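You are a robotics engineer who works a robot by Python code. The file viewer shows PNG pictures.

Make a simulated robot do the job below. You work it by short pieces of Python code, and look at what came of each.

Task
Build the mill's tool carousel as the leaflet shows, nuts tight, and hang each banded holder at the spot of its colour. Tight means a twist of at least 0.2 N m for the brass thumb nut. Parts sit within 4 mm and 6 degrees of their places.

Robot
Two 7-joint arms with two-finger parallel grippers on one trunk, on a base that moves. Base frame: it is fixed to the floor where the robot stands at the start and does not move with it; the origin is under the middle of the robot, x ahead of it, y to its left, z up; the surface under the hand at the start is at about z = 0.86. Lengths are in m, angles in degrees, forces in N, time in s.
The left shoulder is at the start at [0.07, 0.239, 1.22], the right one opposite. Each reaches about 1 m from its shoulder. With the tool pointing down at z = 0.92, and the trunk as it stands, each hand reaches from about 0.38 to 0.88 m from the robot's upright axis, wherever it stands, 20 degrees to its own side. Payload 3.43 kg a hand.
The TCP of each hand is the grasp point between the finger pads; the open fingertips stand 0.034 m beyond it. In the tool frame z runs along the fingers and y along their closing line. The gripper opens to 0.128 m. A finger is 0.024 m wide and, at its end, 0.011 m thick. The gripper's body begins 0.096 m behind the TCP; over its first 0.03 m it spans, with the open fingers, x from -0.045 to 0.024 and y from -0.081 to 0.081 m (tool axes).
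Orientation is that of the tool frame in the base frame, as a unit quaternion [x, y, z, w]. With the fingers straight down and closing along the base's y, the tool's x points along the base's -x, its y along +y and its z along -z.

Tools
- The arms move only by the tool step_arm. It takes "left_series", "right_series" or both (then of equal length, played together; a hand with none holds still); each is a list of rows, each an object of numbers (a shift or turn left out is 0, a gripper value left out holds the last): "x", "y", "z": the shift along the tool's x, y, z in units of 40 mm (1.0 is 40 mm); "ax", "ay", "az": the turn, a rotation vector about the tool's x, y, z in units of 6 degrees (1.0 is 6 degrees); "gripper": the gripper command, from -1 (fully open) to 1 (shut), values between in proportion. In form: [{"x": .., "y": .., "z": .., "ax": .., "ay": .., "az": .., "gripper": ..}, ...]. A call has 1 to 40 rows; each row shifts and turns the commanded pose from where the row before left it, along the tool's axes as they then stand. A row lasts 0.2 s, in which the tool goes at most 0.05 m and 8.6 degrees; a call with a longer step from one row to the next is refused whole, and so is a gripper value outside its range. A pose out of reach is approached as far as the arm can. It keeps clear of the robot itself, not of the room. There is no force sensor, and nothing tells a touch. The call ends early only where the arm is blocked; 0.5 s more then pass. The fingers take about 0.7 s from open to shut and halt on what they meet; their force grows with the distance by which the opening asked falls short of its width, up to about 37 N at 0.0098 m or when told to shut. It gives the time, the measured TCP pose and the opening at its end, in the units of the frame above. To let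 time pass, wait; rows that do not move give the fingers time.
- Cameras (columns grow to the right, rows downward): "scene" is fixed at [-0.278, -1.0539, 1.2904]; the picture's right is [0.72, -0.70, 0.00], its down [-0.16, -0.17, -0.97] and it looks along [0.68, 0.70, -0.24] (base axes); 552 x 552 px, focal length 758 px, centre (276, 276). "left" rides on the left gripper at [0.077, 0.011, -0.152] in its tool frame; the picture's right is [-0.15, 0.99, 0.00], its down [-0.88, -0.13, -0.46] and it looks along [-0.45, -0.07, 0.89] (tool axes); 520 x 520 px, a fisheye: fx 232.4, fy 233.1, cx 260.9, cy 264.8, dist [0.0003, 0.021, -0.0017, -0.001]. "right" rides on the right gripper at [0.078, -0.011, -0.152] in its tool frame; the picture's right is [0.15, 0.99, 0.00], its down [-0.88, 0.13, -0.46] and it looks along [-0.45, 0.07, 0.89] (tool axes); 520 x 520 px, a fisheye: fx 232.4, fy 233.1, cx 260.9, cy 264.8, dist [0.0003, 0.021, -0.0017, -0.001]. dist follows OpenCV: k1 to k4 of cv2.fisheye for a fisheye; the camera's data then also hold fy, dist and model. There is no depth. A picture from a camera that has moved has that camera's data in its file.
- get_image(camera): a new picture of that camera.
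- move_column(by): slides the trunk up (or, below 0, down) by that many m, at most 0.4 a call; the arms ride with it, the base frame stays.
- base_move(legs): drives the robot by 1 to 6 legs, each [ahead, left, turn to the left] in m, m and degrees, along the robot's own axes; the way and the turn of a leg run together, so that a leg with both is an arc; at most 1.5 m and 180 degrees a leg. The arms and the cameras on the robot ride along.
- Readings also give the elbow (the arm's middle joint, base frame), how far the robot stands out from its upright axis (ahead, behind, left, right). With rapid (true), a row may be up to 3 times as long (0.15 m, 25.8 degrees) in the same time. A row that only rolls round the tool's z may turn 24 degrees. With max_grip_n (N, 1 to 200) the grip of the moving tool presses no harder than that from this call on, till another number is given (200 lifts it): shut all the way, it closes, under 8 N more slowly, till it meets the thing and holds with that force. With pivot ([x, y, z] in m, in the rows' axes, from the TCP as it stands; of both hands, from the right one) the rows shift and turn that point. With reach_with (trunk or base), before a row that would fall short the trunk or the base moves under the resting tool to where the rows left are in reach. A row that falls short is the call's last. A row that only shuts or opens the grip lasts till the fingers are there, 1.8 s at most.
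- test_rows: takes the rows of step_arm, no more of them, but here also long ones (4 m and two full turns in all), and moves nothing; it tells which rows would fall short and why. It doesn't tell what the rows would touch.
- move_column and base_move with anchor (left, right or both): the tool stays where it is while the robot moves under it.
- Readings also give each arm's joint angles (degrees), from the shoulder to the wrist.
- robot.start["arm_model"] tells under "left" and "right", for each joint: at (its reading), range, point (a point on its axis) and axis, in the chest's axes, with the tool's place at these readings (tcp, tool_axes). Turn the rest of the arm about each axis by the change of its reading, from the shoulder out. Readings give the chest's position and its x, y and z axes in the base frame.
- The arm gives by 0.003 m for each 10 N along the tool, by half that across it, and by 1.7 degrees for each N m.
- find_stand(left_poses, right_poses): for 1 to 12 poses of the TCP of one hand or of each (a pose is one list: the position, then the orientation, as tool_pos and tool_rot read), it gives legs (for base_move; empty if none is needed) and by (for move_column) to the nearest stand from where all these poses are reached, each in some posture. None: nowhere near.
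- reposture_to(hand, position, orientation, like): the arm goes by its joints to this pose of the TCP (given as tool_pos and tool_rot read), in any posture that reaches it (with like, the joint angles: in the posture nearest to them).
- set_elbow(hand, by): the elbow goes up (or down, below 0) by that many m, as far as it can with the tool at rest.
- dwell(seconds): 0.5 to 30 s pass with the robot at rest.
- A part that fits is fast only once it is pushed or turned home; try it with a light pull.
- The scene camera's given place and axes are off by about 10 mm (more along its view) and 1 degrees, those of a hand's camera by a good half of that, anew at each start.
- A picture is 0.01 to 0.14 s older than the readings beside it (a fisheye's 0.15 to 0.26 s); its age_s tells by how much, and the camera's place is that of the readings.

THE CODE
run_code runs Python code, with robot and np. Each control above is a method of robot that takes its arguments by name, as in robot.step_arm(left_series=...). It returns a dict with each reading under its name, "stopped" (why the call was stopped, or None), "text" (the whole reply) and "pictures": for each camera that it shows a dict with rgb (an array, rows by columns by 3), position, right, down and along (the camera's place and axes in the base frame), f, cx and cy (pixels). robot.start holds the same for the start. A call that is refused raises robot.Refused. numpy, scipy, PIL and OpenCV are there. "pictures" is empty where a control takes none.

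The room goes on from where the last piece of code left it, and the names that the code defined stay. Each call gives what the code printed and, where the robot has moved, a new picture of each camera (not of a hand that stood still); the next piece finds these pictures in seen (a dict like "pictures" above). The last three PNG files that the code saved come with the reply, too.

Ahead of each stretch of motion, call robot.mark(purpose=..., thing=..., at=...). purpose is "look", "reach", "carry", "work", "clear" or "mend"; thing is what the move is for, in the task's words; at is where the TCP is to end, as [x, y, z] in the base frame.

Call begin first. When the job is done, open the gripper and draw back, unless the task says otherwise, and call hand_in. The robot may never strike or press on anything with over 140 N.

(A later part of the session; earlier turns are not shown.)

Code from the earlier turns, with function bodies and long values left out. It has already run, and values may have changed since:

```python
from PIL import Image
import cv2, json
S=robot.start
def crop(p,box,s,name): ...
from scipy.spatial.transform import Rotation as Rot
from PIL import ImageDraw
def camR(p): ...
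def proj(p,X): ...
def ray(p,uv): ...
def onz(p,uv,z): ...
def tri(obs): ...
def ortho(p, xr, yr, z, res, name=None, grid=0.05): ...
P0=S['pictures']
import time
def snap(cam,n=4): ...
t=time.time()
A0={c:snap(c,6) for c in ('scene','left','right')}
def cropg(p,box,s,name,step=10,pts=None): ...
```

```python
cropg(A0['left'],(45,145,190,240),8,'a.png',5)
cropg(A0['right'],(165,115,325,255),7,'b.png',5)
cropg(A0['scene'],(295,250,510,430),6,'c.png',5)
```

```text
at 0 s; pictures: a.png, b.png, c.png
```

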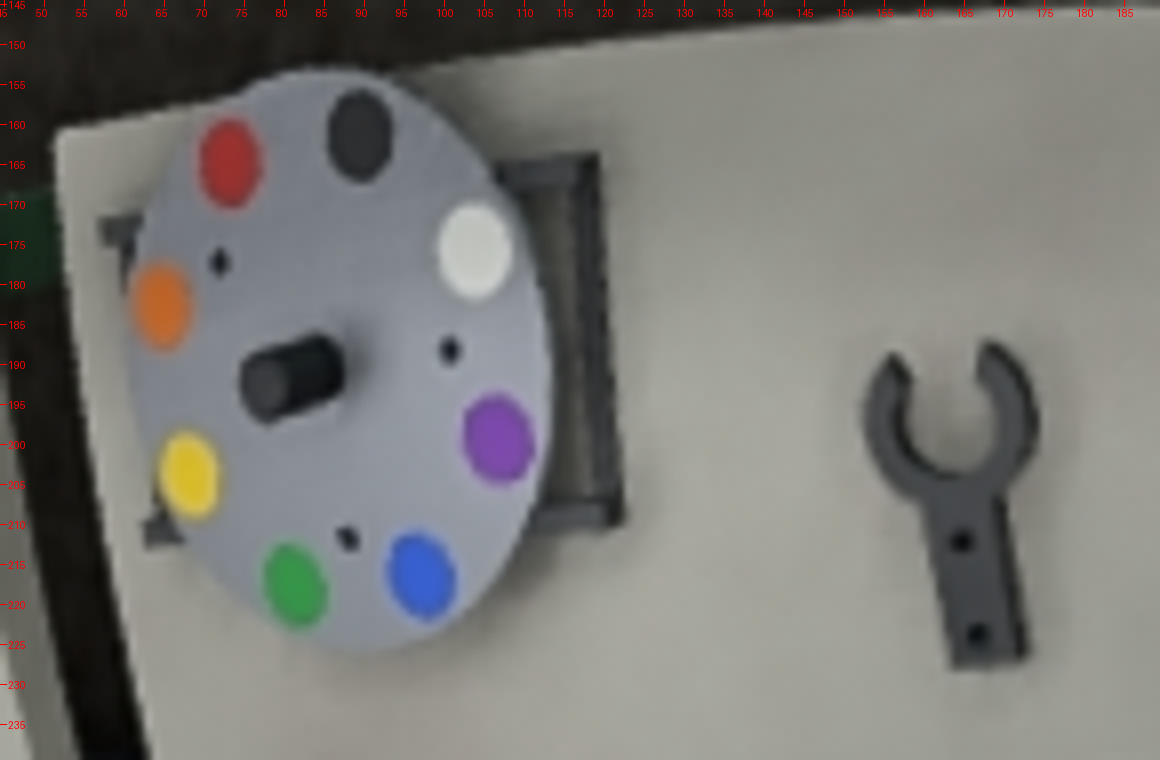

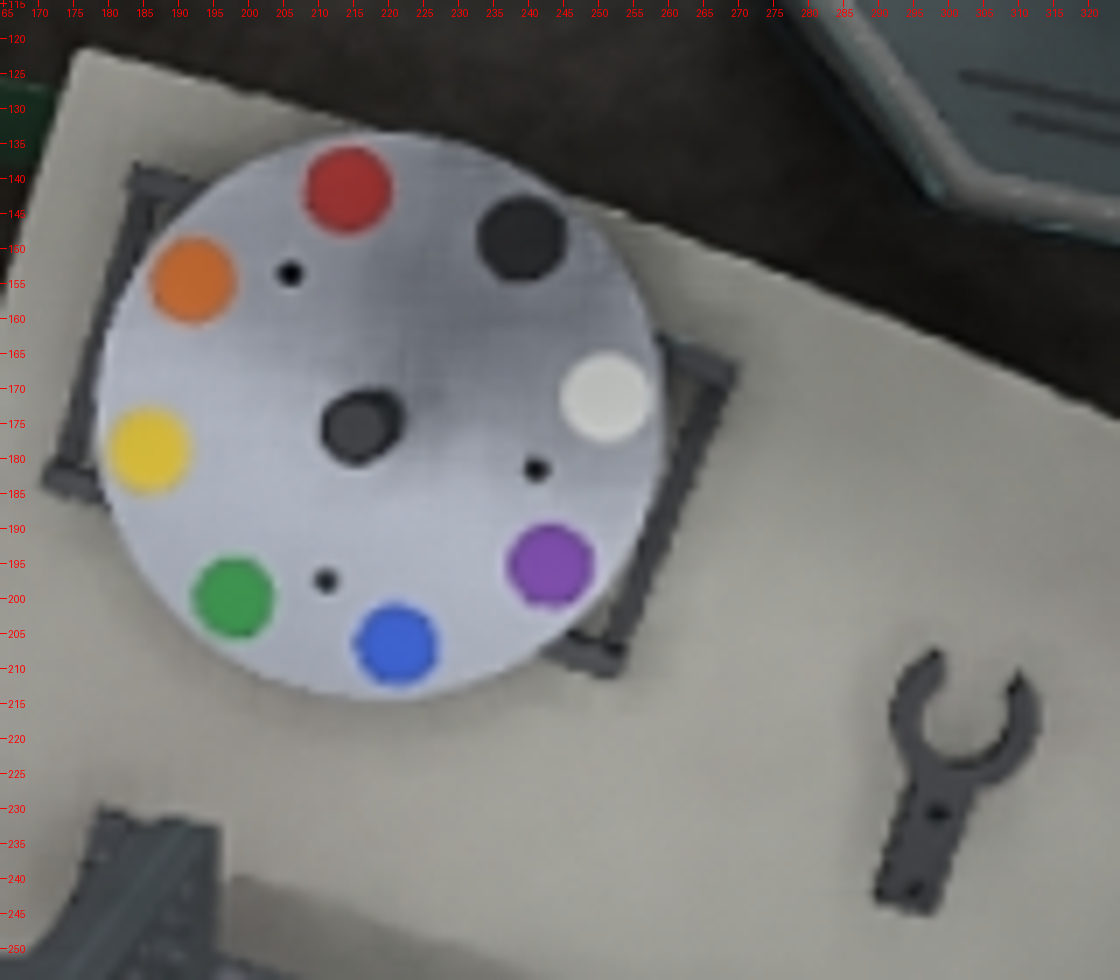

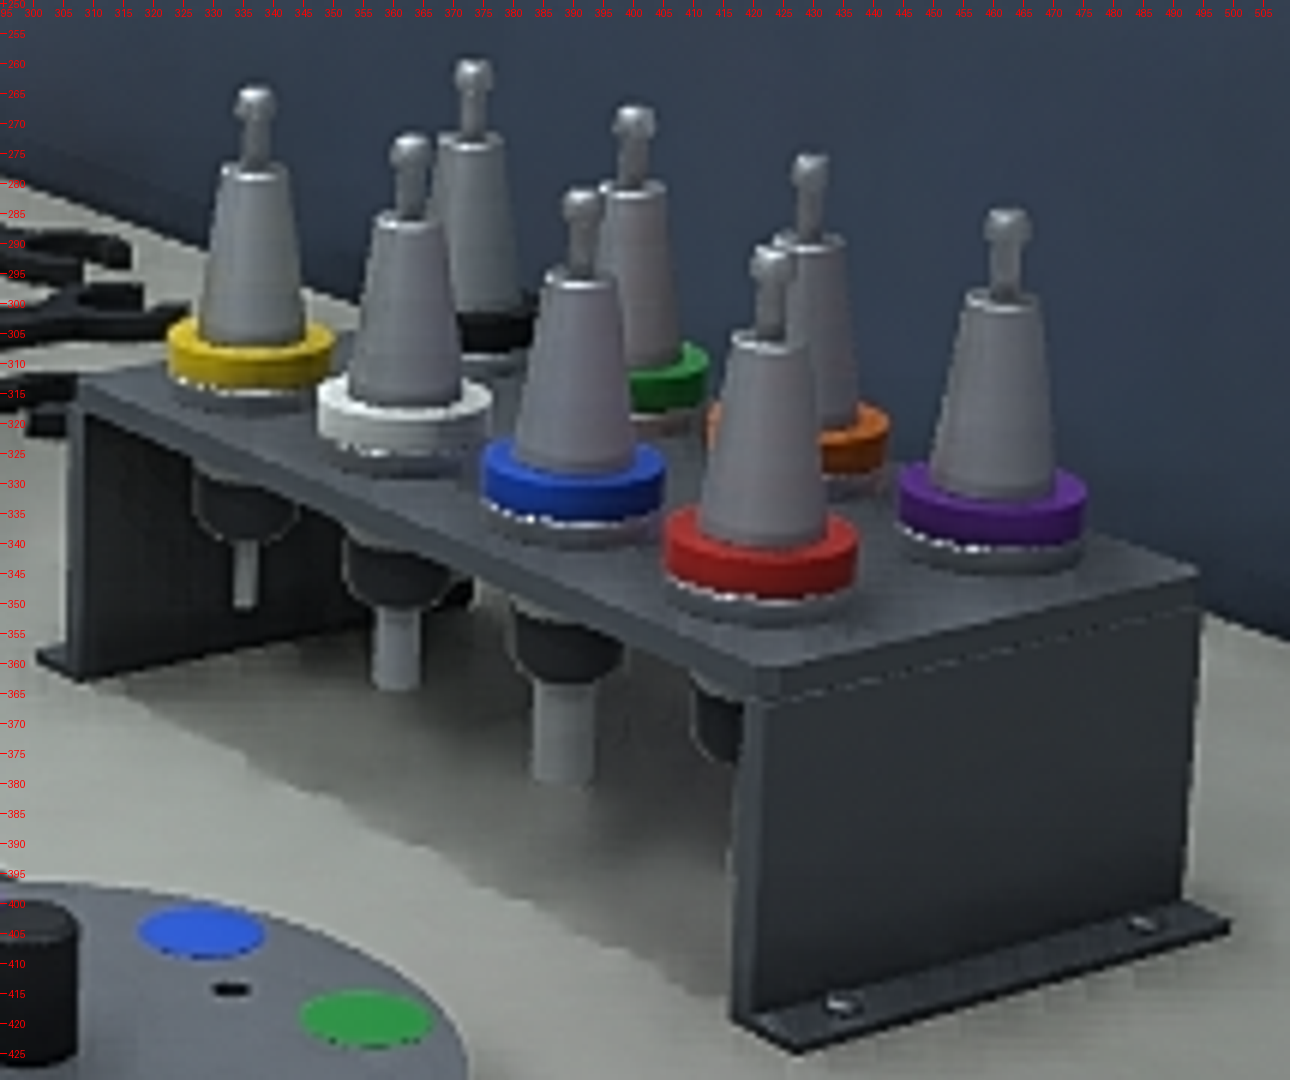

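```python
from scipy.optimize import least_squares
def px(box,s,c,r): return np.array([box[0]+c/s-0.5,box[1]+r/s-0.5])
O0={}
def add(cam,box,s,d):
    for k,(c,r) in d.items(): O0.setdefault(k,[]).append((cam,px(box,s,c,r)))
add('left',(45,145),8,dict(red=(231,163),black=(360,135),white=(475,250),purple=(498,440),blue=(421,576),green=(295,586),yellow=(189,475),orange=(163,306),hRO=(219,262),hWP=(450,350),hBG=(348,538),knob=(263,388),Bo=(962,541),Bi=(977,634),tc=(55,130)))
add('right',(165,115),7,dict(red=(348,190),black=(522,238),white=(606,397),purple=(551,566),blue=(397,645),green=(233,597),yellow=(149,450),orange=(192,280),hRO=(290,273),hWP=(536,469),hBG=(326,580),knob=(355,430),Bo=(938,812),Bi=(914,889),tc=(78,46)))
add('scene',(210,355),7,dict(red=(391,635),black=(216,517),white=(288,391),purple=(535,329),blue=(831,352),green=(1022,453),yellow=(991,584),orange=(725,664),hRO=(571,615),hWP=(455,385),hBG=(865,419),knob=(628,339),Bo=(301,108),Bi=(403,80)))
add('scene',(295,250),6,dict(Tyellow=(256,103),Twhite=(411,152),Tblue=(582,207),Tblack=(474,77),Tgreen=(634,123),Torange=(810,172),Tpurple=(1008,227)))
add('right',(160,215),5,dict(Tyellow=(545,480),Twhite=(392,432),Tblue=(233,380),Tblack=(482,593),Tgreen=(338,551),Torange=(192,508),Tpurple=(55,457)))
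add('left',(190,200),9,dict(o0=(582,144),o1=(899,302),o3=(826,851),o4=(532,930),o5=(250,809),o6=(121,544),o7=(245,256),i0=(573,291),i1=(784,393),i2=(847,593),i3=(743,763),i4=(538,818),i5=(344,738),i6=(258,553),i7=(349,363),s0=(443,378),s1=(803,735),s2=(432,835)))
add('scene',(160,240),9,dict(o0=(162,303),o1=(154,235),o3=(694,170),o4=(948,210),o5=(995,280),o6=(783,340),o7=(427,352),i0=(298,288),i1=(287,240),i2=(437,204),i3=(656,197),i4=(828,225),i5=(855,272),i6=(711,312),i7=(477,320),s0=(378,165),s1=(544,80),s2=(844,122)))
add('right',(160,215),5,dict(o0=(1155,274),o1=(1211,357),o7=(1026,279),i0=(1121,325),i1=(1162,380),o5=(888,494),o4=(960,559)))
add('scene',(80,170),7,dict(n1=(123,1020)))
add('left',(140,150),3.5,dict(n1=(745,87)))
def pert(p,d):
    q=dict(p); R=Rot.from_rotvec(d[3:]).as_matrix()@camR(p)
    q['position']=p['position']+d[:3]; q['right'],q['down'],q['along']=R.T; return q
names=list(O0); X0=np.array([tri([(A0[c],uv) for c,uv in O0[k]])[0] for k in names])
cams=['scene','left','right']
def res(x):
    cs={c:pert(A0[c],x[6*i:6*i+6]) for i,c in enumerate(cams)}; X=x[18:].reshape(-1,3); r=[]
    for k,Xk in zip(names,X):
        for c,uv in O0[k]: r+=list((proj(cs[c],Xk)-uv)/0.3)
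    r+=list(x[0:3]/0.012)+list(x[3:6]/0.015)
    for i in (6,12): r+=list(x[i:i+3]/0.004)+list(x[i+3:i+6]/0.007)
    zs=[X[names.index(k)][2] for k in ('red','black','white','purple','blue','green','yellow','orange')]
    r+=list((np.array(zs)-np.mean(zs))/0.0003)
    zs=[X[i][2] for i,k in enumerate(names) if k[0] in 'oi' and len(k)==2]
    r+=list((np.array(zs)-np.mean(zs))/0.0005)
    zs=[X[i][2] for i,k in enumerate(names) if k[0]=='T']
    r+=list((np.array(zs)-np.mean(zs))/0.0005)
    return np.array(r)
sol=least_squares(res,np.r_[np.zeros(18),X0.ravel()])
print(sol.cost,np.round(sol.x[:18].reshape(3,6),4))
XB=dict(zip(names,sol.x[18:].reshape(-1,3)))
for k in names: print(k,np.round(XB[k],4))
C0={c:pert(A0[c],sol.x[6*i:6*i+6]) for i,c in enumerate(cams)}
```

```text
27.533043889174813 [[ 0.0148  0.0026  0.0008  0.0073 -0.0108  0.0017]
 [ 0.0026  0.0025 -0.002   0.0021 -0.0006 -0.0028]
 [-0.0043 -0.0028  0.0019 -0.0019 -0.0027  0.0015]]
red [ 0.3402 -0.4088  0.8712]
black [ 0.3507 -0.3493  0.8713]
white [ 0.4005 -0.3145  0.8713]
purple [ 0.4601 -0.3251  0.8712]
blue [ 0.4949 -0.3752  0.8712]
green [ 0.4841 -0.435   0.8712]
yellow [ 0.4343 -0.4695  0.8713]
orange [ 0.3748 -0.4586  0.8713]
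hRO [ 0.3697 -0.4252  0.8711]
hWP [ 0.4277 -0.3346  0.8711]
hBG [ 0.4747 -0.4025  0.8709]
knob [ 0.4179 -0.3921  0.9008]
Bo [ 0.531 -0.175  0.862]
Bi [ 0.5609 -0.1782  0.8625]
tc [ 0.2918 -0.5181  0.8462]
Tyellow [ 0.6682 -0.2346  1.0246]
Twhite [ 0.6524 -0.3032  1.0245]
Tblue [ 0.6364 -0.3722  1.0245]
Tblack [ 0.7409 -0.2529  1.0244]
Tgreen [ 0.7247 -0.3218  1.0245]
Torange [ 0.7101 -0.3897  1.0247]
Tpurple [ 0.6959 -0.4572  1.0242]
o0 [0.5455 0.0433 0.9868]
o1 [0.5864 0.1007 0.9865]
o3 [0.7142 0.0725 0.9867]
o4 [0.726  0.0026 0.9867]
o5 [ 0.6849 -0.0553  0.9867]
o6 [ 0.6153 -0.0673  0.9868]
o7 [ 0.5577 -0.0266  0.9867]
i0 [0.575  0.0366 0.9866]
i1 [0.6026 0.0756 0.9867]
i2 [0.6497 0.0835 0.9866]
i3 [0.6885 0.0563 0.9866]
i4 [0.6962 0.009  0.9866]
i5 [ 0.669  -0.0297  0.9867]
i6 [ 0.6219 -0.0383  0.9868]
i7 [ 0.5833 -0.0105  0.9866]
s0 [0.5781 0.0127 1.0158]
s1 [0.6679 0.0699 1.013 ]
s2 [ 0.6816 -0.0107  1.013 ]
n1 [0.5072 0.2691 0.8684]
at 0 s; pictures: none, as the robot has not moved
```

```python
cropg(A0['left'],(165,0,305,140),6,'a.png',5)
cropg(A0['right'],(265,20,405,160),6,'b.png',5)
cropg(A0['scene'],(0,0,440,240),3,'c.png',20)
print('leaf BL',tri([(C0['scene'],px((80,170),7,12,815)),(C0['left'],px((300,205),6,850,92))]))
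print('leaf BR',tri([(C0['scene'],px((80,170),7,820,1055)),(C0['left'],px((300,205),6,20,222))]))
print('leaf "1"',tri([(C0['scene'],px((80,170),7,318,143)),(C0['left'],px((300,205),6,1102,588))]))
print('leaf "5"',tri([(C0['scene'],px((80,170),7,177,488)),(C0['left'],px((300,205),6,957,312))]))
print('leaf "2"',tri([(C0['scene'],px((80,170),7,498,170)),(C0['left'],px((300,205),6,925,650))]))
```

```text
leaf BL (array([0.64169991, 0.56403761, 0.85507979]), [array([0.3, 0. ]), array([ 0.2, -0.2])])
leaf BR (array([0.66241593, 0.14176724, 0.85336265]), [array([-0.4,  0.1]), array([-0.2,  0.3])])
leaf "1" (array([0.77660149, 0.56503973, 1.07801827]), [array([-0.,  0.]), array([-0.,  0.])])
leaf "5" (array([0.70512928, 0.55122374, 0.96423382]), [array([0.2, 0. ]), array([ 0.1, -0.2])])
leaf "2" (array([0.77951125, 0.45836332, 1.07747879]), [array([ 0.1, -0. ]), array([ 0.1, -0.1])])
at 0 s; pictures: a.png, b.png, c.png
```

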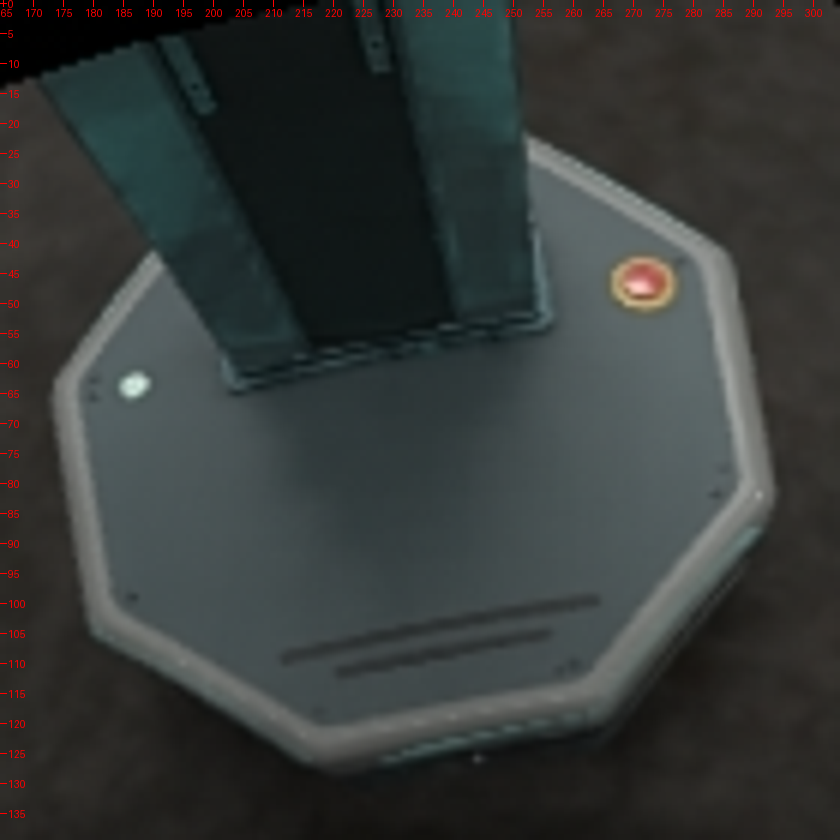

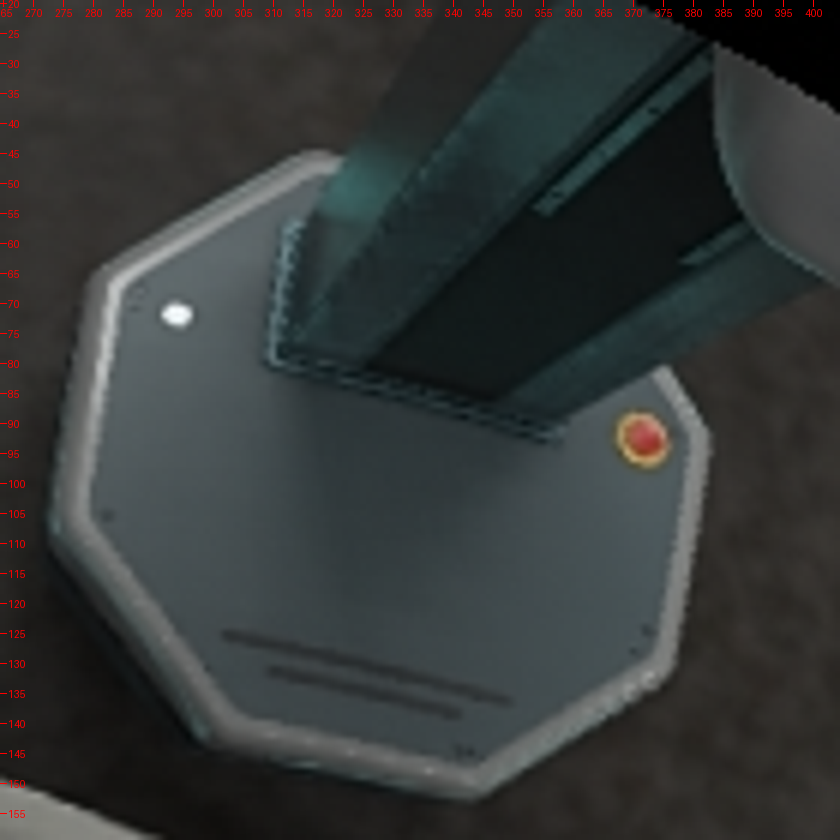

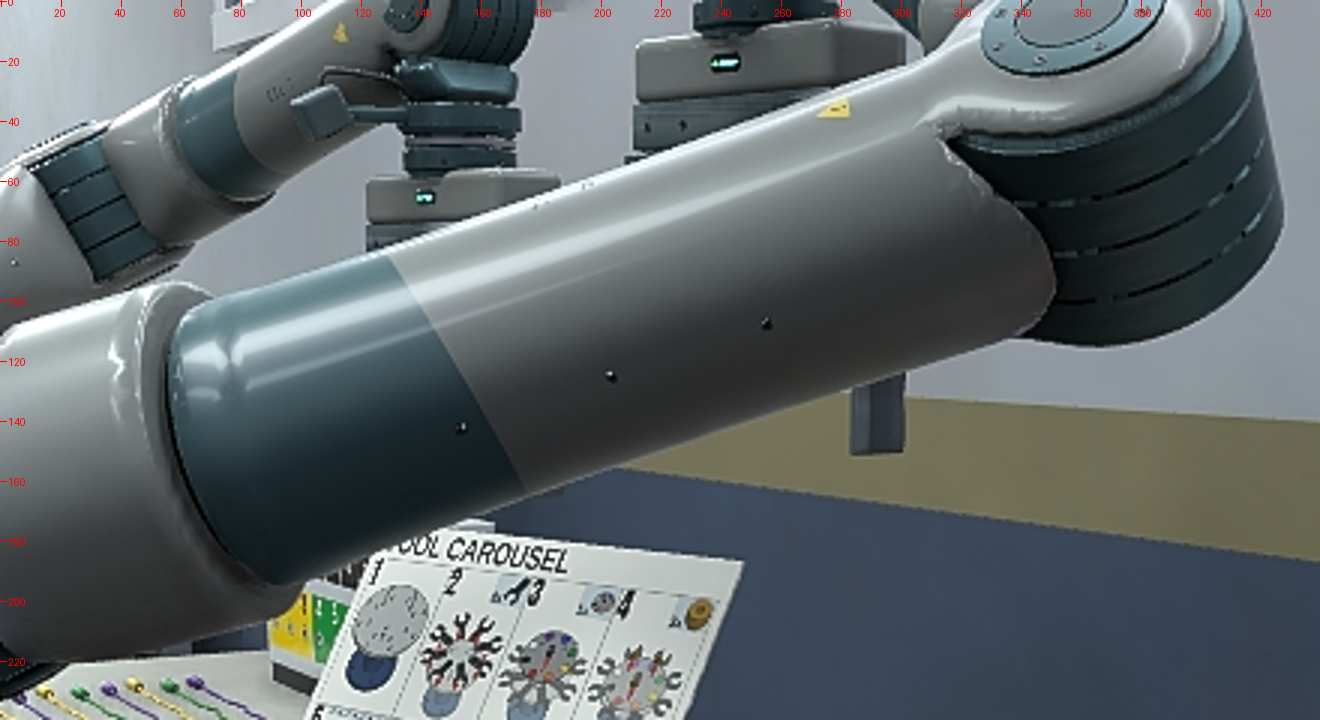

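```python
bl=lambda c,r:(C0['left'],px((165,0),6,c,r)); br=lambda c,r:(C0['right'],px((265,20),6,c,r))
print(tri([bl(134,385),br(177,315)]),tri([bl(642,282),br(643,437)]))
print(tri([bl(318,768),br(215,745)]),tri([bl(607,712),br(478,797)]))
# leaflet top corner
a=tri([(C0['scene'],px((80,170),7,12,815)),(C0['left'],px((300,205),6,850,92))])[0]
b=tri([(C0['scene'],px((80,170),7,820,1055)),(C0['left'],px((300,205),6,20,222))])[0]
c=np.array([0.7766,0.565,1.078]); nL=np.cross(b-a,c-a); nL/=np.linalg.norm(nL)
d=ray(C0['scene'],px((80,170),7,1178,120)); t=(a-C0['scene']['position'])@nL/(d@nL); LTR=C0['scene']['position']+t*d
print('leaf TR',LTR,nL); LBL,LBR=a,b
AM=S['arm_model']
def rotm(ax,ang):
    return Rot.from_rotvec(np.asarray(ax)/np.linalg.norm(ax)*ang).as_matrix()
def fk_chest(h,q):
    m=AM[h]; R=np.eye(3); t=np.zeros(3); pts=[]; axs=[]
    for i in range(7):
        pt=np.array(m['point'][i]); ax=np.array(m['axis'][i])
        pts.append(R@pt+t); axs.append(R@ax)
        Ri=rotm(ax,np.radians(q[i]-m['at'][i]))
        t=R@(pt-Ri@pt)+t; R=R@Ri
    return R@np.array(m['tcp'])+t, R@np.array(m['tool_axes']).T, np.array(pts), np.array(axs)
def chest_of(rd): return np.array(rd['chest position']),np.array(rd['chest axes']).T
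def Rdown(yaw):
    # yaw (deg): direction in which the tool's -x points (0 = camera on the robot's side)
    return Rot.from_euler('z',yaw,degrees=True).as_matrix()@np.diag([-1.,1,-1])
def yaw_of(R): return np.degrees(np.arctan2(-R[1,0],-R[0,0]))
def ik(h,P,R,q0,ch,it=60,w=0.0):
    cp,cR=ch; Pc=cR.T@(P-cp); Rc=cR.T@R; q=np.array(q0,float); rg=np.array(AM[h]['range'])
    for k in range(it):
        p,Rr,pts,axs=fk_chest(h,q)
        e=np.r_[Pc-p,0.3*Rot.from_matrix(Rc@Rr.T).as_rotvec()]
        J=np.vstack([np.cross(axs,p-pts).T,0.3*axs.T])
        free=np.ones(7,bool)
        for _ in range(3):
            Jf=J*free; dq=Jf.T@np.linalg.solve(Jf@Jf.T+1e-4*np.eye(6),e)
            if w:
                mid=rg.mean(1); half=(rg[:,1]-rg[:,0])/2; g=-((q-mid)/half)**5*free
                dq+=w*(np.eye(7)-np.linalg.pinv(Jf)@Jf)@g
            qn=q+np.degrees(dq)*min(1,0.3/max(1e-9,np.abs(dq).max()))
            bad=((qn<rg[:,0])|(qn>rg[:,1]))&free
            if not bad.any(): break
            free&=~bad
        q=np.clip(qn,rg[:,0],rg[:,1])
        if np.linalg.norm(e)<1e-4 and not w: break
    return q,np.linalg.norm(e)
ch0=chest_of(S)
for h in ('left','right'):
    p,R,pts,axs=fk_chest(h,S[h+'_joint angles']); print(ch0[0]+ch0[1]@p,S[h+'_tool_pos'])
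def chest_at(x,y,hd,dz=0):
    Rz=Rot.from_euler('z',hd,degrees=True).as_matrix(); return np.array([x,y,0])+Rz@np.array([0.005,0,1.2195+dz]),Rz
chp=chest_at(0.11,0.078,-12.6)
CC=np.array([0.636,0.023])
T={'A':(0.56,0.46,0.885),'B':(0.54,-0.176,0.885),'C':(0.875,-0.01,0.885),'D':(0.89,-0.16,0.885),'E':(0.89,0.085,0.885),'F':(0.83,-0.29,0.885),'lid':(0.418,-0.392,0.91),'hid':(0.95,0.35,0.885),'c':(0.636,0.023,1.05),'st0':(0.504,0.052,1.16),'st4':(0.768,-0.006,1.16),'purple':(0.696,-0.457,1.15)}
for k,v in T.items():
    for h in ('left','right'):
        q,e=ik(h,np.array(v),Rdown(-12),S[h+'_joint angles'],chp,w=0.1)
        print(k,h,np.round(q),round(e,4))
```

```text
(array([-0.09225456, -0.20470497,  0.2381485 ]), [array([ 0. , -0.5]), array([-0.2,  0.4])]) (array([-0.09573199,  0.20161159,  0.24583426]), [array([ 0.1, -0.6]), array([-0.3,  0.5])])
(array([ 0.27153854, -0.1123017 ,  0.2169791 ]), [array([ 0. , -0.5]), array([-0.2,  0.4])]) (array([0.26486653, 0.12139625, 0.22018409]), [array([ 0.1, -0.8]), array([-0.3,  0.7])])
leaf TR [0.82035162 0.1566918  1.11552309] [-0.85462914 -0.04403082  0.51736864]
[0.51640547 0.05708685 1.23083469] [0.5191, 0.0552, 1.2273]
[ 0.4357217  -0.28225693  1.27319626] [0.4395, -0.2839, 1.2701]
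A left [  60.   91.  -80.  132. -103.   76. -136.] 0.0
A right [  69.  -22.  -87.   67. -108.   95.  -58.] 0.2885
B left [  86.   -4. -102.   94.  -94.   79.  -80.] 0.0
B right [  84.   39. -100.  124. -102.   81.  -94.] 0.0
C left [  84.    9.  -96.   51.  -90.   81. -138.] 0.0
C right [  82.  -22.  -90.    6.  -94.   83. -153.] 0.0037
D left [  82.  -19.  -91.    6.  -93.   82. -154.] 0.0418
D right [  82.   -9.  -88.   10.  -95.   83. -161.] 0.0018
E left [  84.   20.  -96.   59.  -91.   81. -141.] 0.0
E right [  83.  -16.  -93.   30.  -93.   78. -132.] 0.0499
F left [  80.  -22.  -81.   20. -106.   78. -137.] 0.0646
F right [  84.   19.  -94.   51.  -90.   81. -149.] 0.0
lid left [  77.  -11.  -89.   83. -102.   87.  -64.] 0.2181
lid right [  74.   78.  -86.  133. -101.   84. -125.] 0.0
hid left [  82.   37.  -92.   47.  -90.   81. -169.] 0.0
hid right [  77.  -16.  -87.   38. -106.   73. -104.] 0.2863
c left [105.  25. -99. 111. -78.  83. -95.] 0.0
c right [105.   9. -98.  99. -76.  82. -92.] 0.0
st0 left [119.  26. -91. 127. -61.  84. -80.] 0.0
st0 right [120.   9. -91. 115. -62.  81. -77.] 0.0
st4 left [ 112.   17.  -99.   77.  -69.   92. -120.] 0.0
st4 right [ 111.    2.  -98.   64.  -68.   93. -119.] 0.0
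purple left [ 110.  -17. -105.   50.  -63.   71. -108.] 0.1715
purple right [ 110.   45. -100.   72.  -78.   99. -153.] 0.0
at 0 s; pictures: none, as the robot has not moved
```

```python
robot.mark(purpose="reach",thing="forks",at=[0.64,0.155,1.227])
RD=robot.base_move(legs=[[0.12,0.10,0]])
print(RD['text'])
A1={c:snap(c,4) for c in ('left','right')}
ortho(A1['left'],(0.4,1.15),(-0.6,0.75),0.86,0.001,'a.png',0.1)
ortho(A1['right'],(0.4,1.15),(-0.6,0.75),0.86,0.001,'b.png',0.1);
```

```text
clock: 2.2
left_tool_pos: [0.6379, 0.1566, 1.2292]
left_tool_rot: [-0.002, 1.0, 0.001, -0.001]
left_gripper_width: 0.1279
left_joint angles: [108.6, 22.2, -75.5, 101.4, -68.1, 106.8, -95.2]
left_elbow: [0.5739, 0.4756, 1.3585]
right_tool_pos: [0.5584, -0.1834, 1.2709]
right_tool_rot: [-0.002, 1.0, 0.0, -0.001]
right_gripper_width: 0.1282
right_joint angles: [115.0, 52.4, -71.9, 116.1, -56.9, 115.1, -106.2]
right_elbow: [0.4429, -0.4618, 1.3506]
trunk travel left (down, up): [-0.7, 0.24]
robot x, y, heading: [0.1172, 0.1002, 0.1]
stands out: [0.568, 0.299, 0.441, 0.64]
chest position: [0.1242, 0.0983, 1.2192]
chest axes: [[1.0, 0.0013, -0.0034], [-0.0013, 1.0, 0.0012], [0.0034, -0.0012, 1.0]]
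at 2 s; pictures: scene, right, left, a.png, b.png
```

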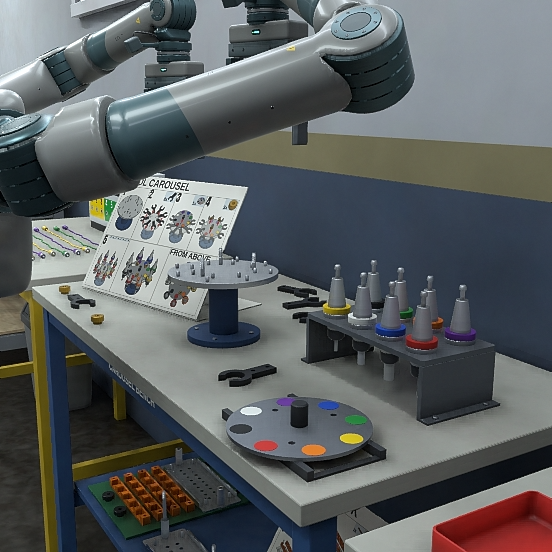

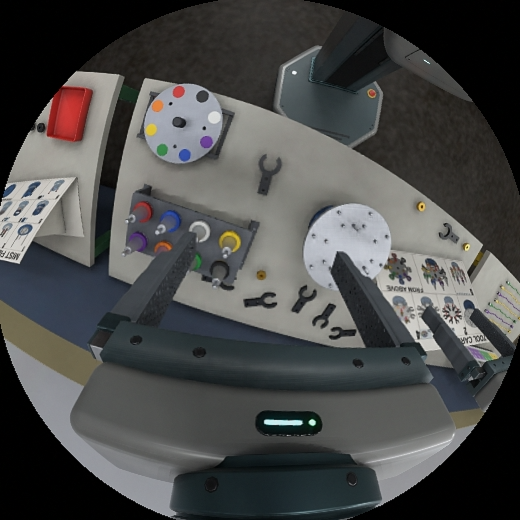

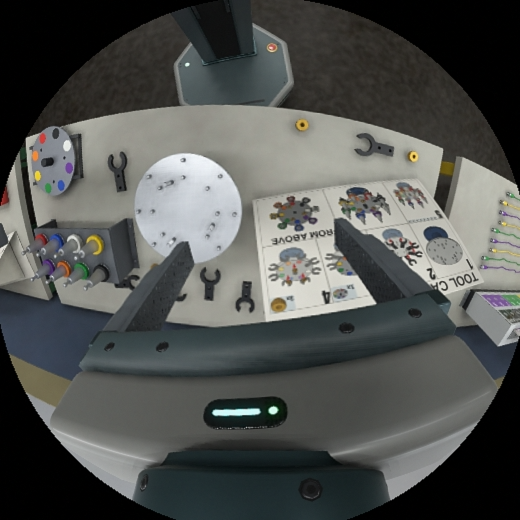

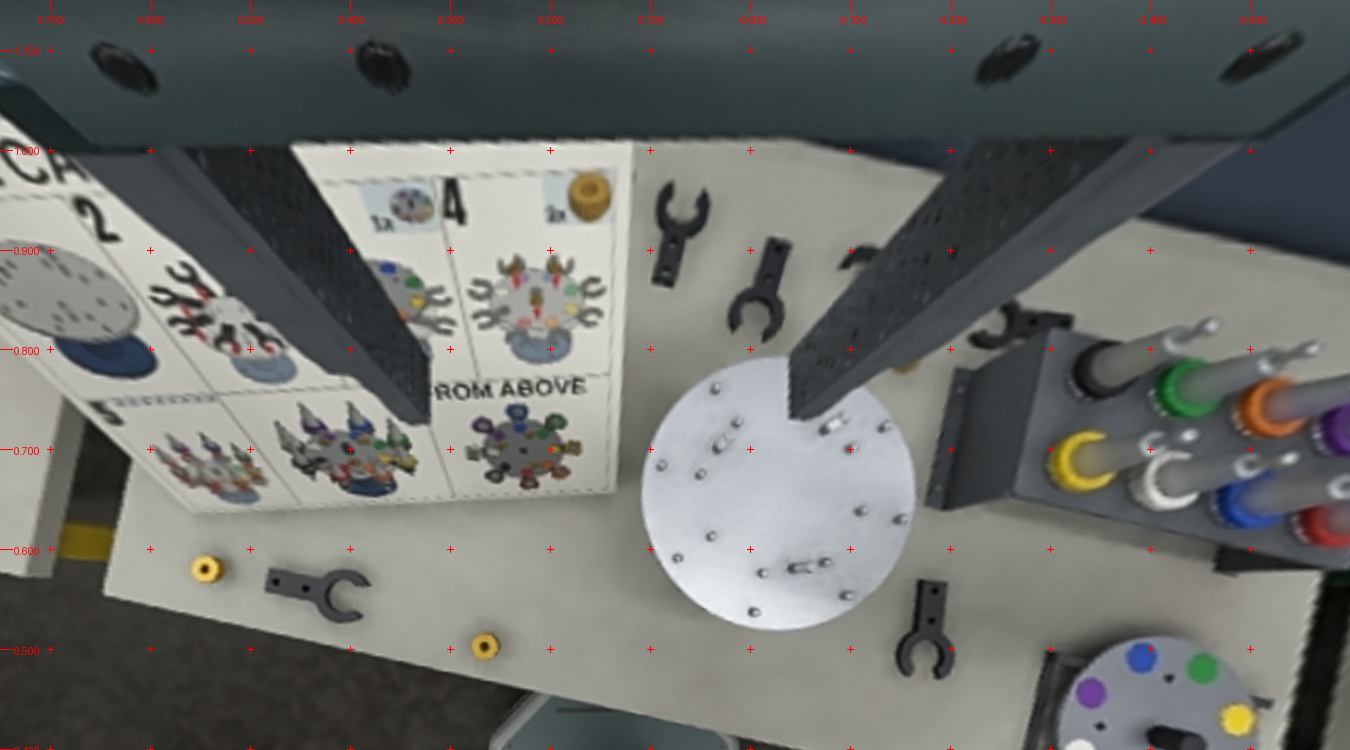

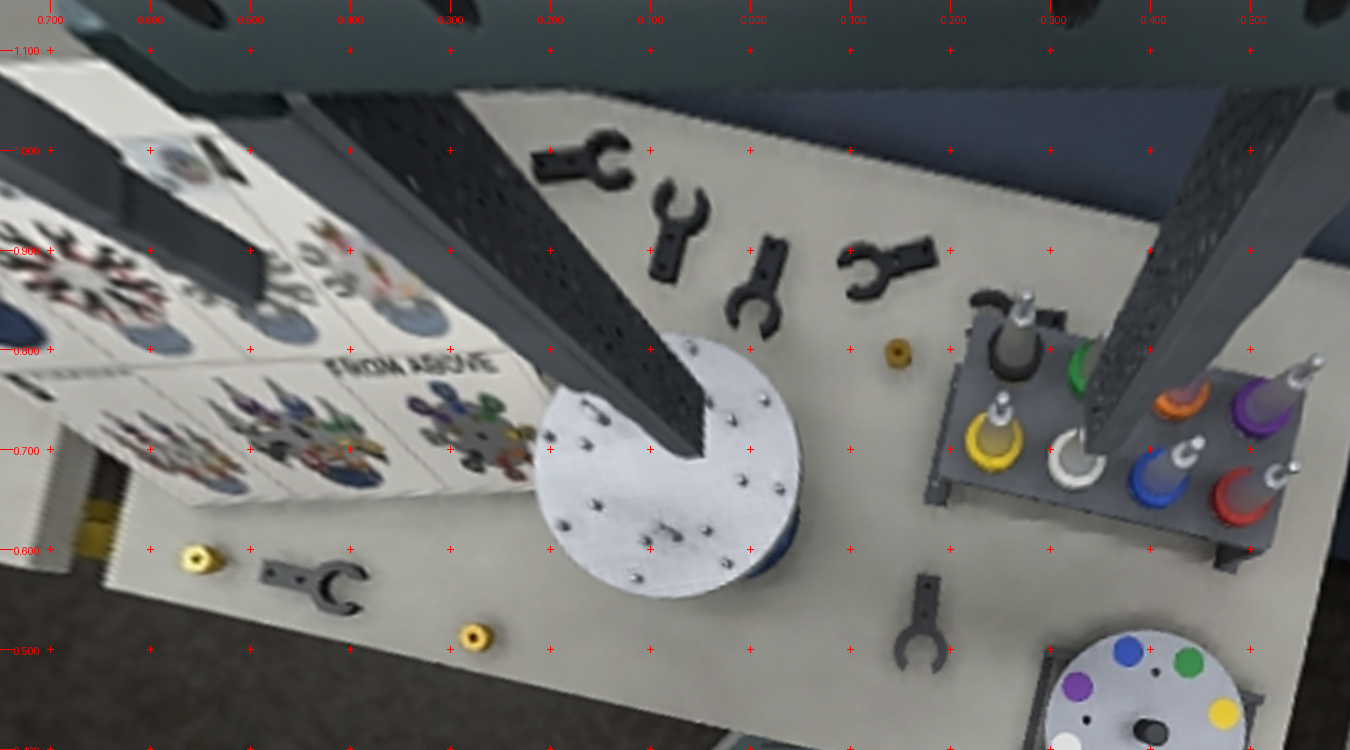

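```python
def planeview(p,o,ex,ey,w,h,res,name=None):
    U,V=np.meshgrid(np.arange(0,w,res),np.arange(0,h,res))
    uv=proj(p,o+U[...,None]*ex+V[...,None]*ey).astype(np.float32)
    im=cv2.remap(p['rgb'],uv[...,0],uv[...,1],cv2.INTER_LANCZOS4)
    if name: Image.fromarray(im).save(name)
    return im
ex=(LBR-LBL)/np.linalg.norm(LBR-LBL); up=np.cross(nL,ex); up*=np.sign(up[2])
A1['left']=snap('left',10)
planeview(A1['left'],LBL+0.32*up-0.02*ex,ex,-up,0.47,0.34,0.00035,'a.png')
planeview(C0['scene'],LBL+0.32*up-0.02*ex,ex,-up,0.47,0.34,0.00035,'b.png');
```

```text
at 2 s; pictures: a.png, b.png
```

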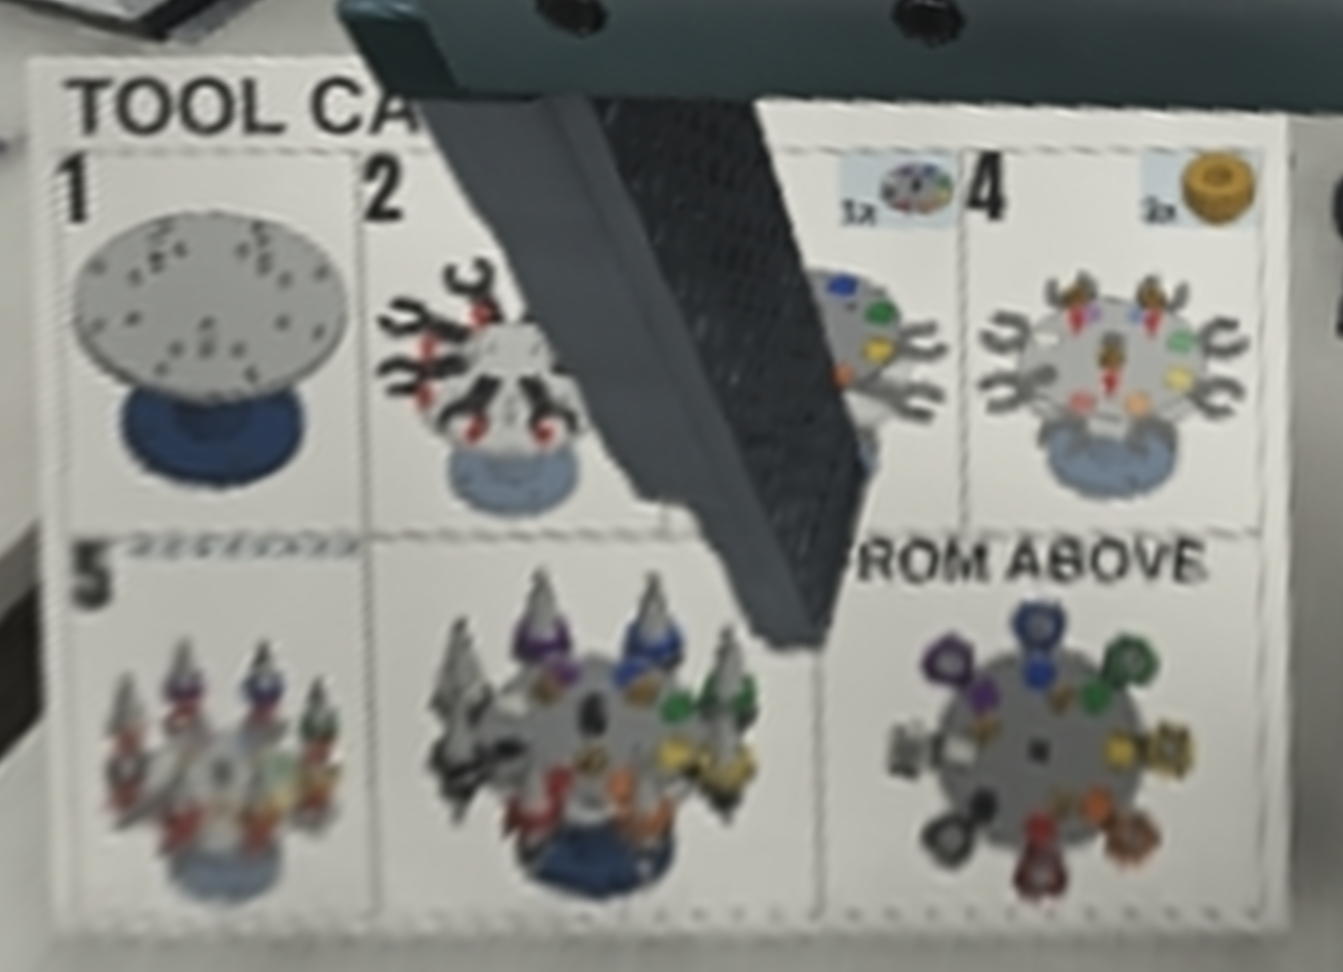

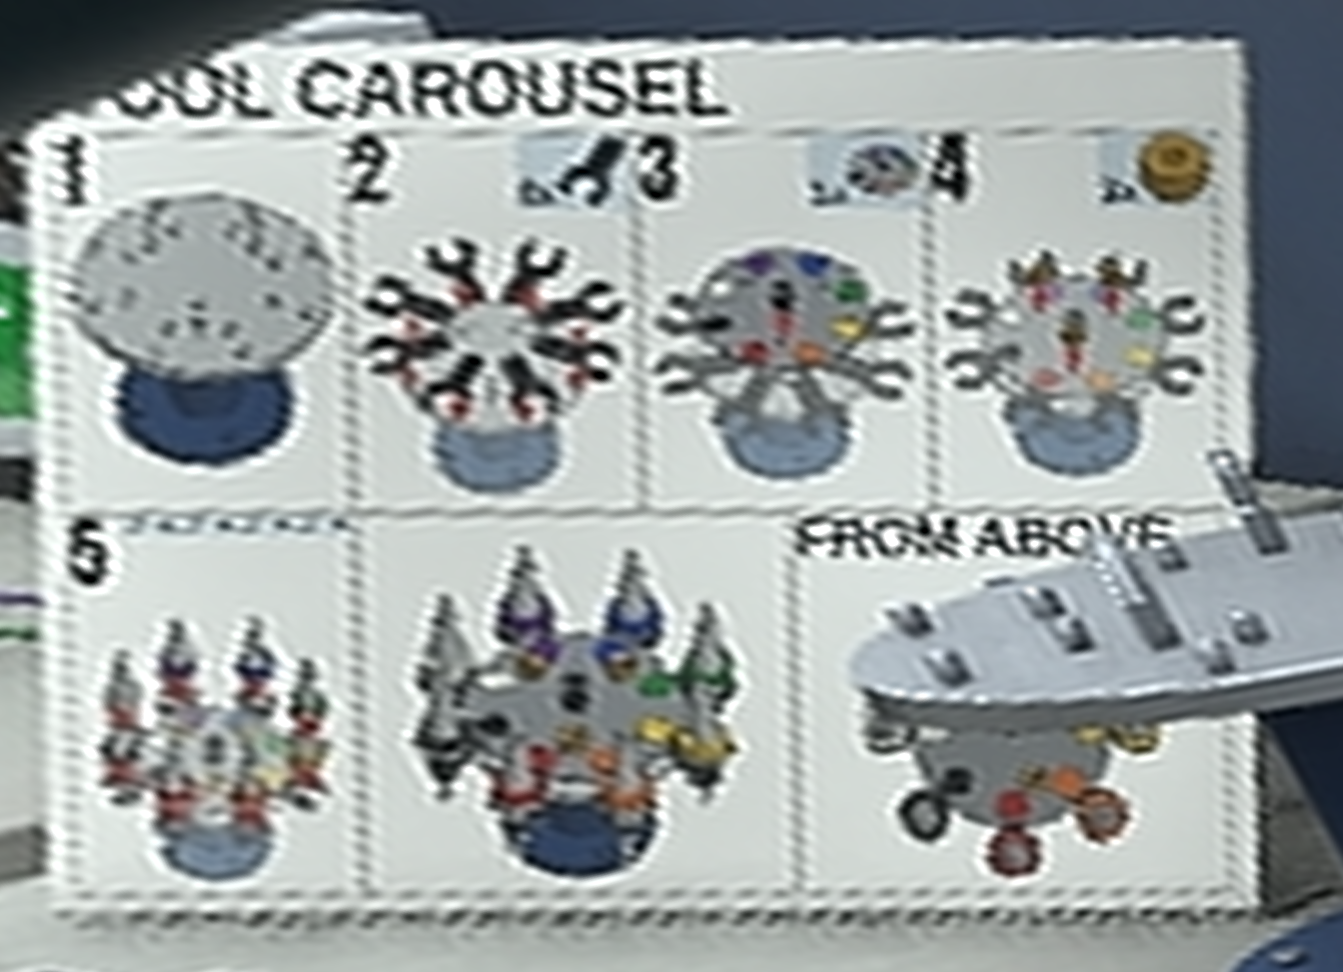

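```python
from scipy.spatial.transform import Slerp
def pose_of(rd,h): return np.array(rd[h+'_tool_pos']),Rot.from_quat(rd[h+'_tool_rot']).as_matrix()
CMD={}; GW={'left':0.128,'right':0.128}
CMD['left']=(np.array([0.6379,0.1566,1.2283]),pose_of(RD,'left')[1]); CMD['right']=(np.array([0.5584,-0.1834,1.2705]),pose_of(RD,'right')[1])
def gcmd(w): return float(np.clip(1-2*w/0.128,-1,1))
def plan(start,wps,v=0.04,w=7.5,blend=0.04,acc=0.34,vend=None,dend=0.0,vstart=None,dstart=0.0):
    """start (p,R); wps list of (p,R): poses per row on a blended path"""
    Ps=[np.array(start[0],float)]+[np.array(a[0],float) for a in wps]; Rs=[start[1]]+[a[1] for a in wps]
    n=len(Ps); sl=Slerp(np.arange(n),Rot.from_matrix(np.array(Rs)))
    lin=lambda u:np.stack([np.interp(u,np.arange(n),np.array(Ps)[:,k]) for k in range(3)],-1)
    U=np.linspace(0,n-1,400*(n-1)+1); X=lin(U); Q=sl(U).as_matrix()
    bl=np.broadcast_to(blend,(max(n-2,1),))
    for i in range(1,n-1):
        la=np.linalg.norm(Ps[i]-Ps[i-1]); lb=np.linalg.norm(Ps[i+1]-Ps[i])
        if la<1e-5 or lb<1e-5 or bl[i-1]<=0: continue
        a=min(0.5,bl[i-1]/la); b=min(0.5,bl[i-1]/lb); m=(U>=i-a)&(U<=i+b); t=((U[m]-(i-a))/(a+b))[:,None]
        X[m]=(1-t)**2*lin(i-a)+2*t*(1-t)*Ps[i]+t**2*lin(i+b)
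        Ri=Rs[i]; ra=Rot.from_matrix(Ri.T@sl(i-a).as_matrix()).as_rotvec(); rb=Rot.from_matrix(Ri.T@sl(i+b).as_matrix()).as_rotvec()
        Q[m]=Ri@Rot.from_rotvec((1-t)**2*ra+t**2*rb).as_matrix()
    Qr=Rot.from_matrix(Q); dl=np.linalg.norm(np.diff(X,axis=0),axis=1); da=np.degrees((Qr[:-1].inv()*Qr[1:]).magnitude())
    L=np.cumsum(dl); vv=np.full(len(dl),v)
    if vend: vv=np.minimum(vv,np.sqrt(vend**2+2*acc*v*0.7*np.maximum(0,(L[-1]-L)-dend)))
    if vstart: vv=np.minimum(vv,np.sqrt(vstart**2+2*acc*v*0.7*np.maximum(0,L-dstart)))
    ds=np.maximum(dl/v,da/w); s=np.cumsum(ds)-ds/2; tot=ds.sum()
    f=np.minimum(1,np.sqrt(2*acc*np.maximum(1e-9,np.minimum(s,tot-s))))
    dt=np.maximum(ds/f,dl/vv); Tt=np.r_[0,np.cumsum(dt+1e-9)]; N=max(1,int(np.ceil(Tt[-1]-0.15)))
    idx=np.interp(np.linspace(0,Tt[-1],N+1)[1:],Tt,np.arange(len(U)))
    Xo=np.stack([np.interp(idx,np.arange(len(U)),X[:,k]) for k in range(3)],1); Qo=Slerp(np.arange(len(U)),Qr)(np.clip(idx,0,len(U)-1)).as_matrix()
    return list(zip(Xo,Qo))
def torows(start,poses,grip=None):
    p,R=start; rows=[]
    for i,(pn,Rn) in enumerate(poses):
        d=R.T@(pn-p)/0.04; a=np.degrees(Rot.from_matrix(R.T@Rn).as_rotvec())/6
        r=dict(x=float(d[0]),y=float(d[1]),z=float(d[2]),ax=float(a[0]),ay=float(a[1]),az=float(a[2]))
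        if grip and i in grip: r['gripper']=gcmd(grip[i])
        rows.append(r); p,R=pn,Rn
    return rows
LOG=[]
def report(h):
    p,R=pose_of(RD,h); e=np.degrees(Rot.from_matrix(R@CMD[h][1].T).as_rotvec())
    print(h,'pos',np.round(p,4),'yaw %.1f'%yaw_of(R),'err mm',np.round((p-CMD[h][0])*1e3,1),'deg',np.round(e,2),'w',RD[h+'_gripper_width'],'q',RD[h+'_joint angles'],'elb',RD[h+'_elbow'])
def run(left=None,right=None,gl=None,gr=None,quiet=False,**kw):
    global RD
    ps={'left':left,'right':right}; gs={'left':gl,'right':gr}; hs=[h for h in ps if ps[h] is not None]
    N=max(len(ps[h]) for h in hs)
    for h in hs: ps[h]=list(ps[h])+[ps[h][-1]]*(N-len(ps[h]))
    rows={h:torows(CMD[h],ps[h],gs[h]) for h in hs}
    nch=int(np.ceil(N/40)); cuts=np.linspace(0,N,nch+1).round().astype(int)
    for a,b in zip(cuts[:-1],cuts[1:]):
        RD=robot.step_arm(**{h+'_series':rows[h][a:b] for h in hs},**kw)
        for h in hs: CMD[h]=ps[h][b-1]
        LOG.append(({h:CMD[h] for h in CMD},{k:v for k,v in RD.items() if k!='pictures'}))
        if RD['stopped']: print('STOPPED',RD['stopped'],RD['text']); break
    if not quiet:
        print('rows',N,'clock',RD['clock'])
        for h in hs: report(h)
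    return RD
def test(h,poses):
    rows=torows(CMD[h],poses)
    r=robot.test_rows(**{h+'_series':rows[:40]}); return r['text']
A1['left']['rd']=A1['right']['rd']=RD; A0['left']['rd']=A0['right']['rd']=S
pr=plan(CMD['right'],[([0.535,-0.1755,0.945],Rdown(-6))])
pl=plan(CMD['left'],[([0.545,0.44,1.12],Rdown(70)),([0.563,0.452,0.945],Rdown(78))],blend=0.1)
print(len(pr),len(pl)); print(test('right',pr)); print(test('left',pl))
```

```text
11 16
every row is in reach
every row is in reach
at 2 s; pictures: scene
```

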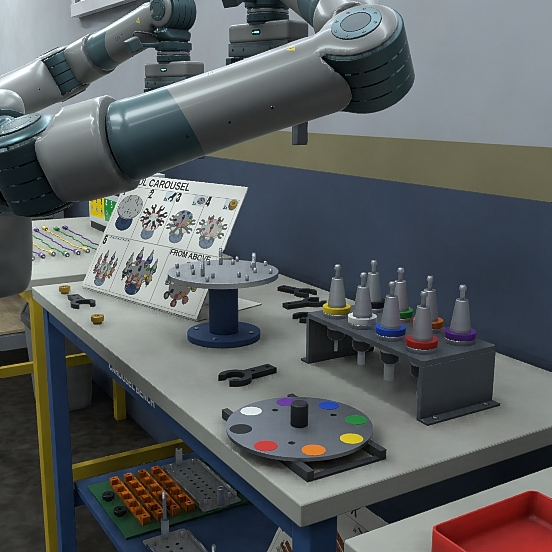

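```python
pl=plan(CMD['left'],[([0.548,0.44,1.12],Rdown(70)),([0.566,0.452,0.945],Rdown(78))],blend=0.1)
robot.mark(purpose="reach",thing="fork",at=[0.535,-0.1755,0.945])
run(left=pl,right=pr,gl={2:0.05},gr={2:0.05})
VIEWS=[]
def view(h,n=4,tag=''):
    p=snap(h,n); p['hand']=h; p['rd']={k:v for k,v in RD.items() if k!='pictures'}; p['cmd']=CMD[h]; p['tag']=tag; VIEWS.append(p); return p
for A,rd in ((A0,S),(A1,A1['left']['rd'])):
    for h in ('left','right'):
        A[h]['hand']=h; A[h]['tag']='start'; VIEWS.append(A[h])
vR=view('right',6,'preB'); vL=view('left',6,'preA')
cropg(vR,(180,130,360,330),5,'a.png'); cropg(vL,(160,130,340,330),5,'b.png')
```

```text
rows 16 clock 6.7
left pos [0.5668 0.4523 0.9451] yaw 77.7 err mm [0.8 0.3 0.1] deg [ 0.06 -0.25 -0.25] w 0.0503 q [92.7, 69.2, -100.6, 129.9, -94.8, 82.9, -41.4] elb [0.3724, 0.7289, 1.2254]
right pos [ 0.5347 -0.1741  0.9462] yaw -6.0 err mm [-0.3  1.4  1.2] deg [-0.12 -0.11  0.04] w 0.0502 q [89.5, 60.1, -97.3, 138.2, -96.2, 85.1, -95.7] elb [0.4296, -0.4954, 1.2149]
at 7 s; pictures: scene, right, left, a.png, b.png
```

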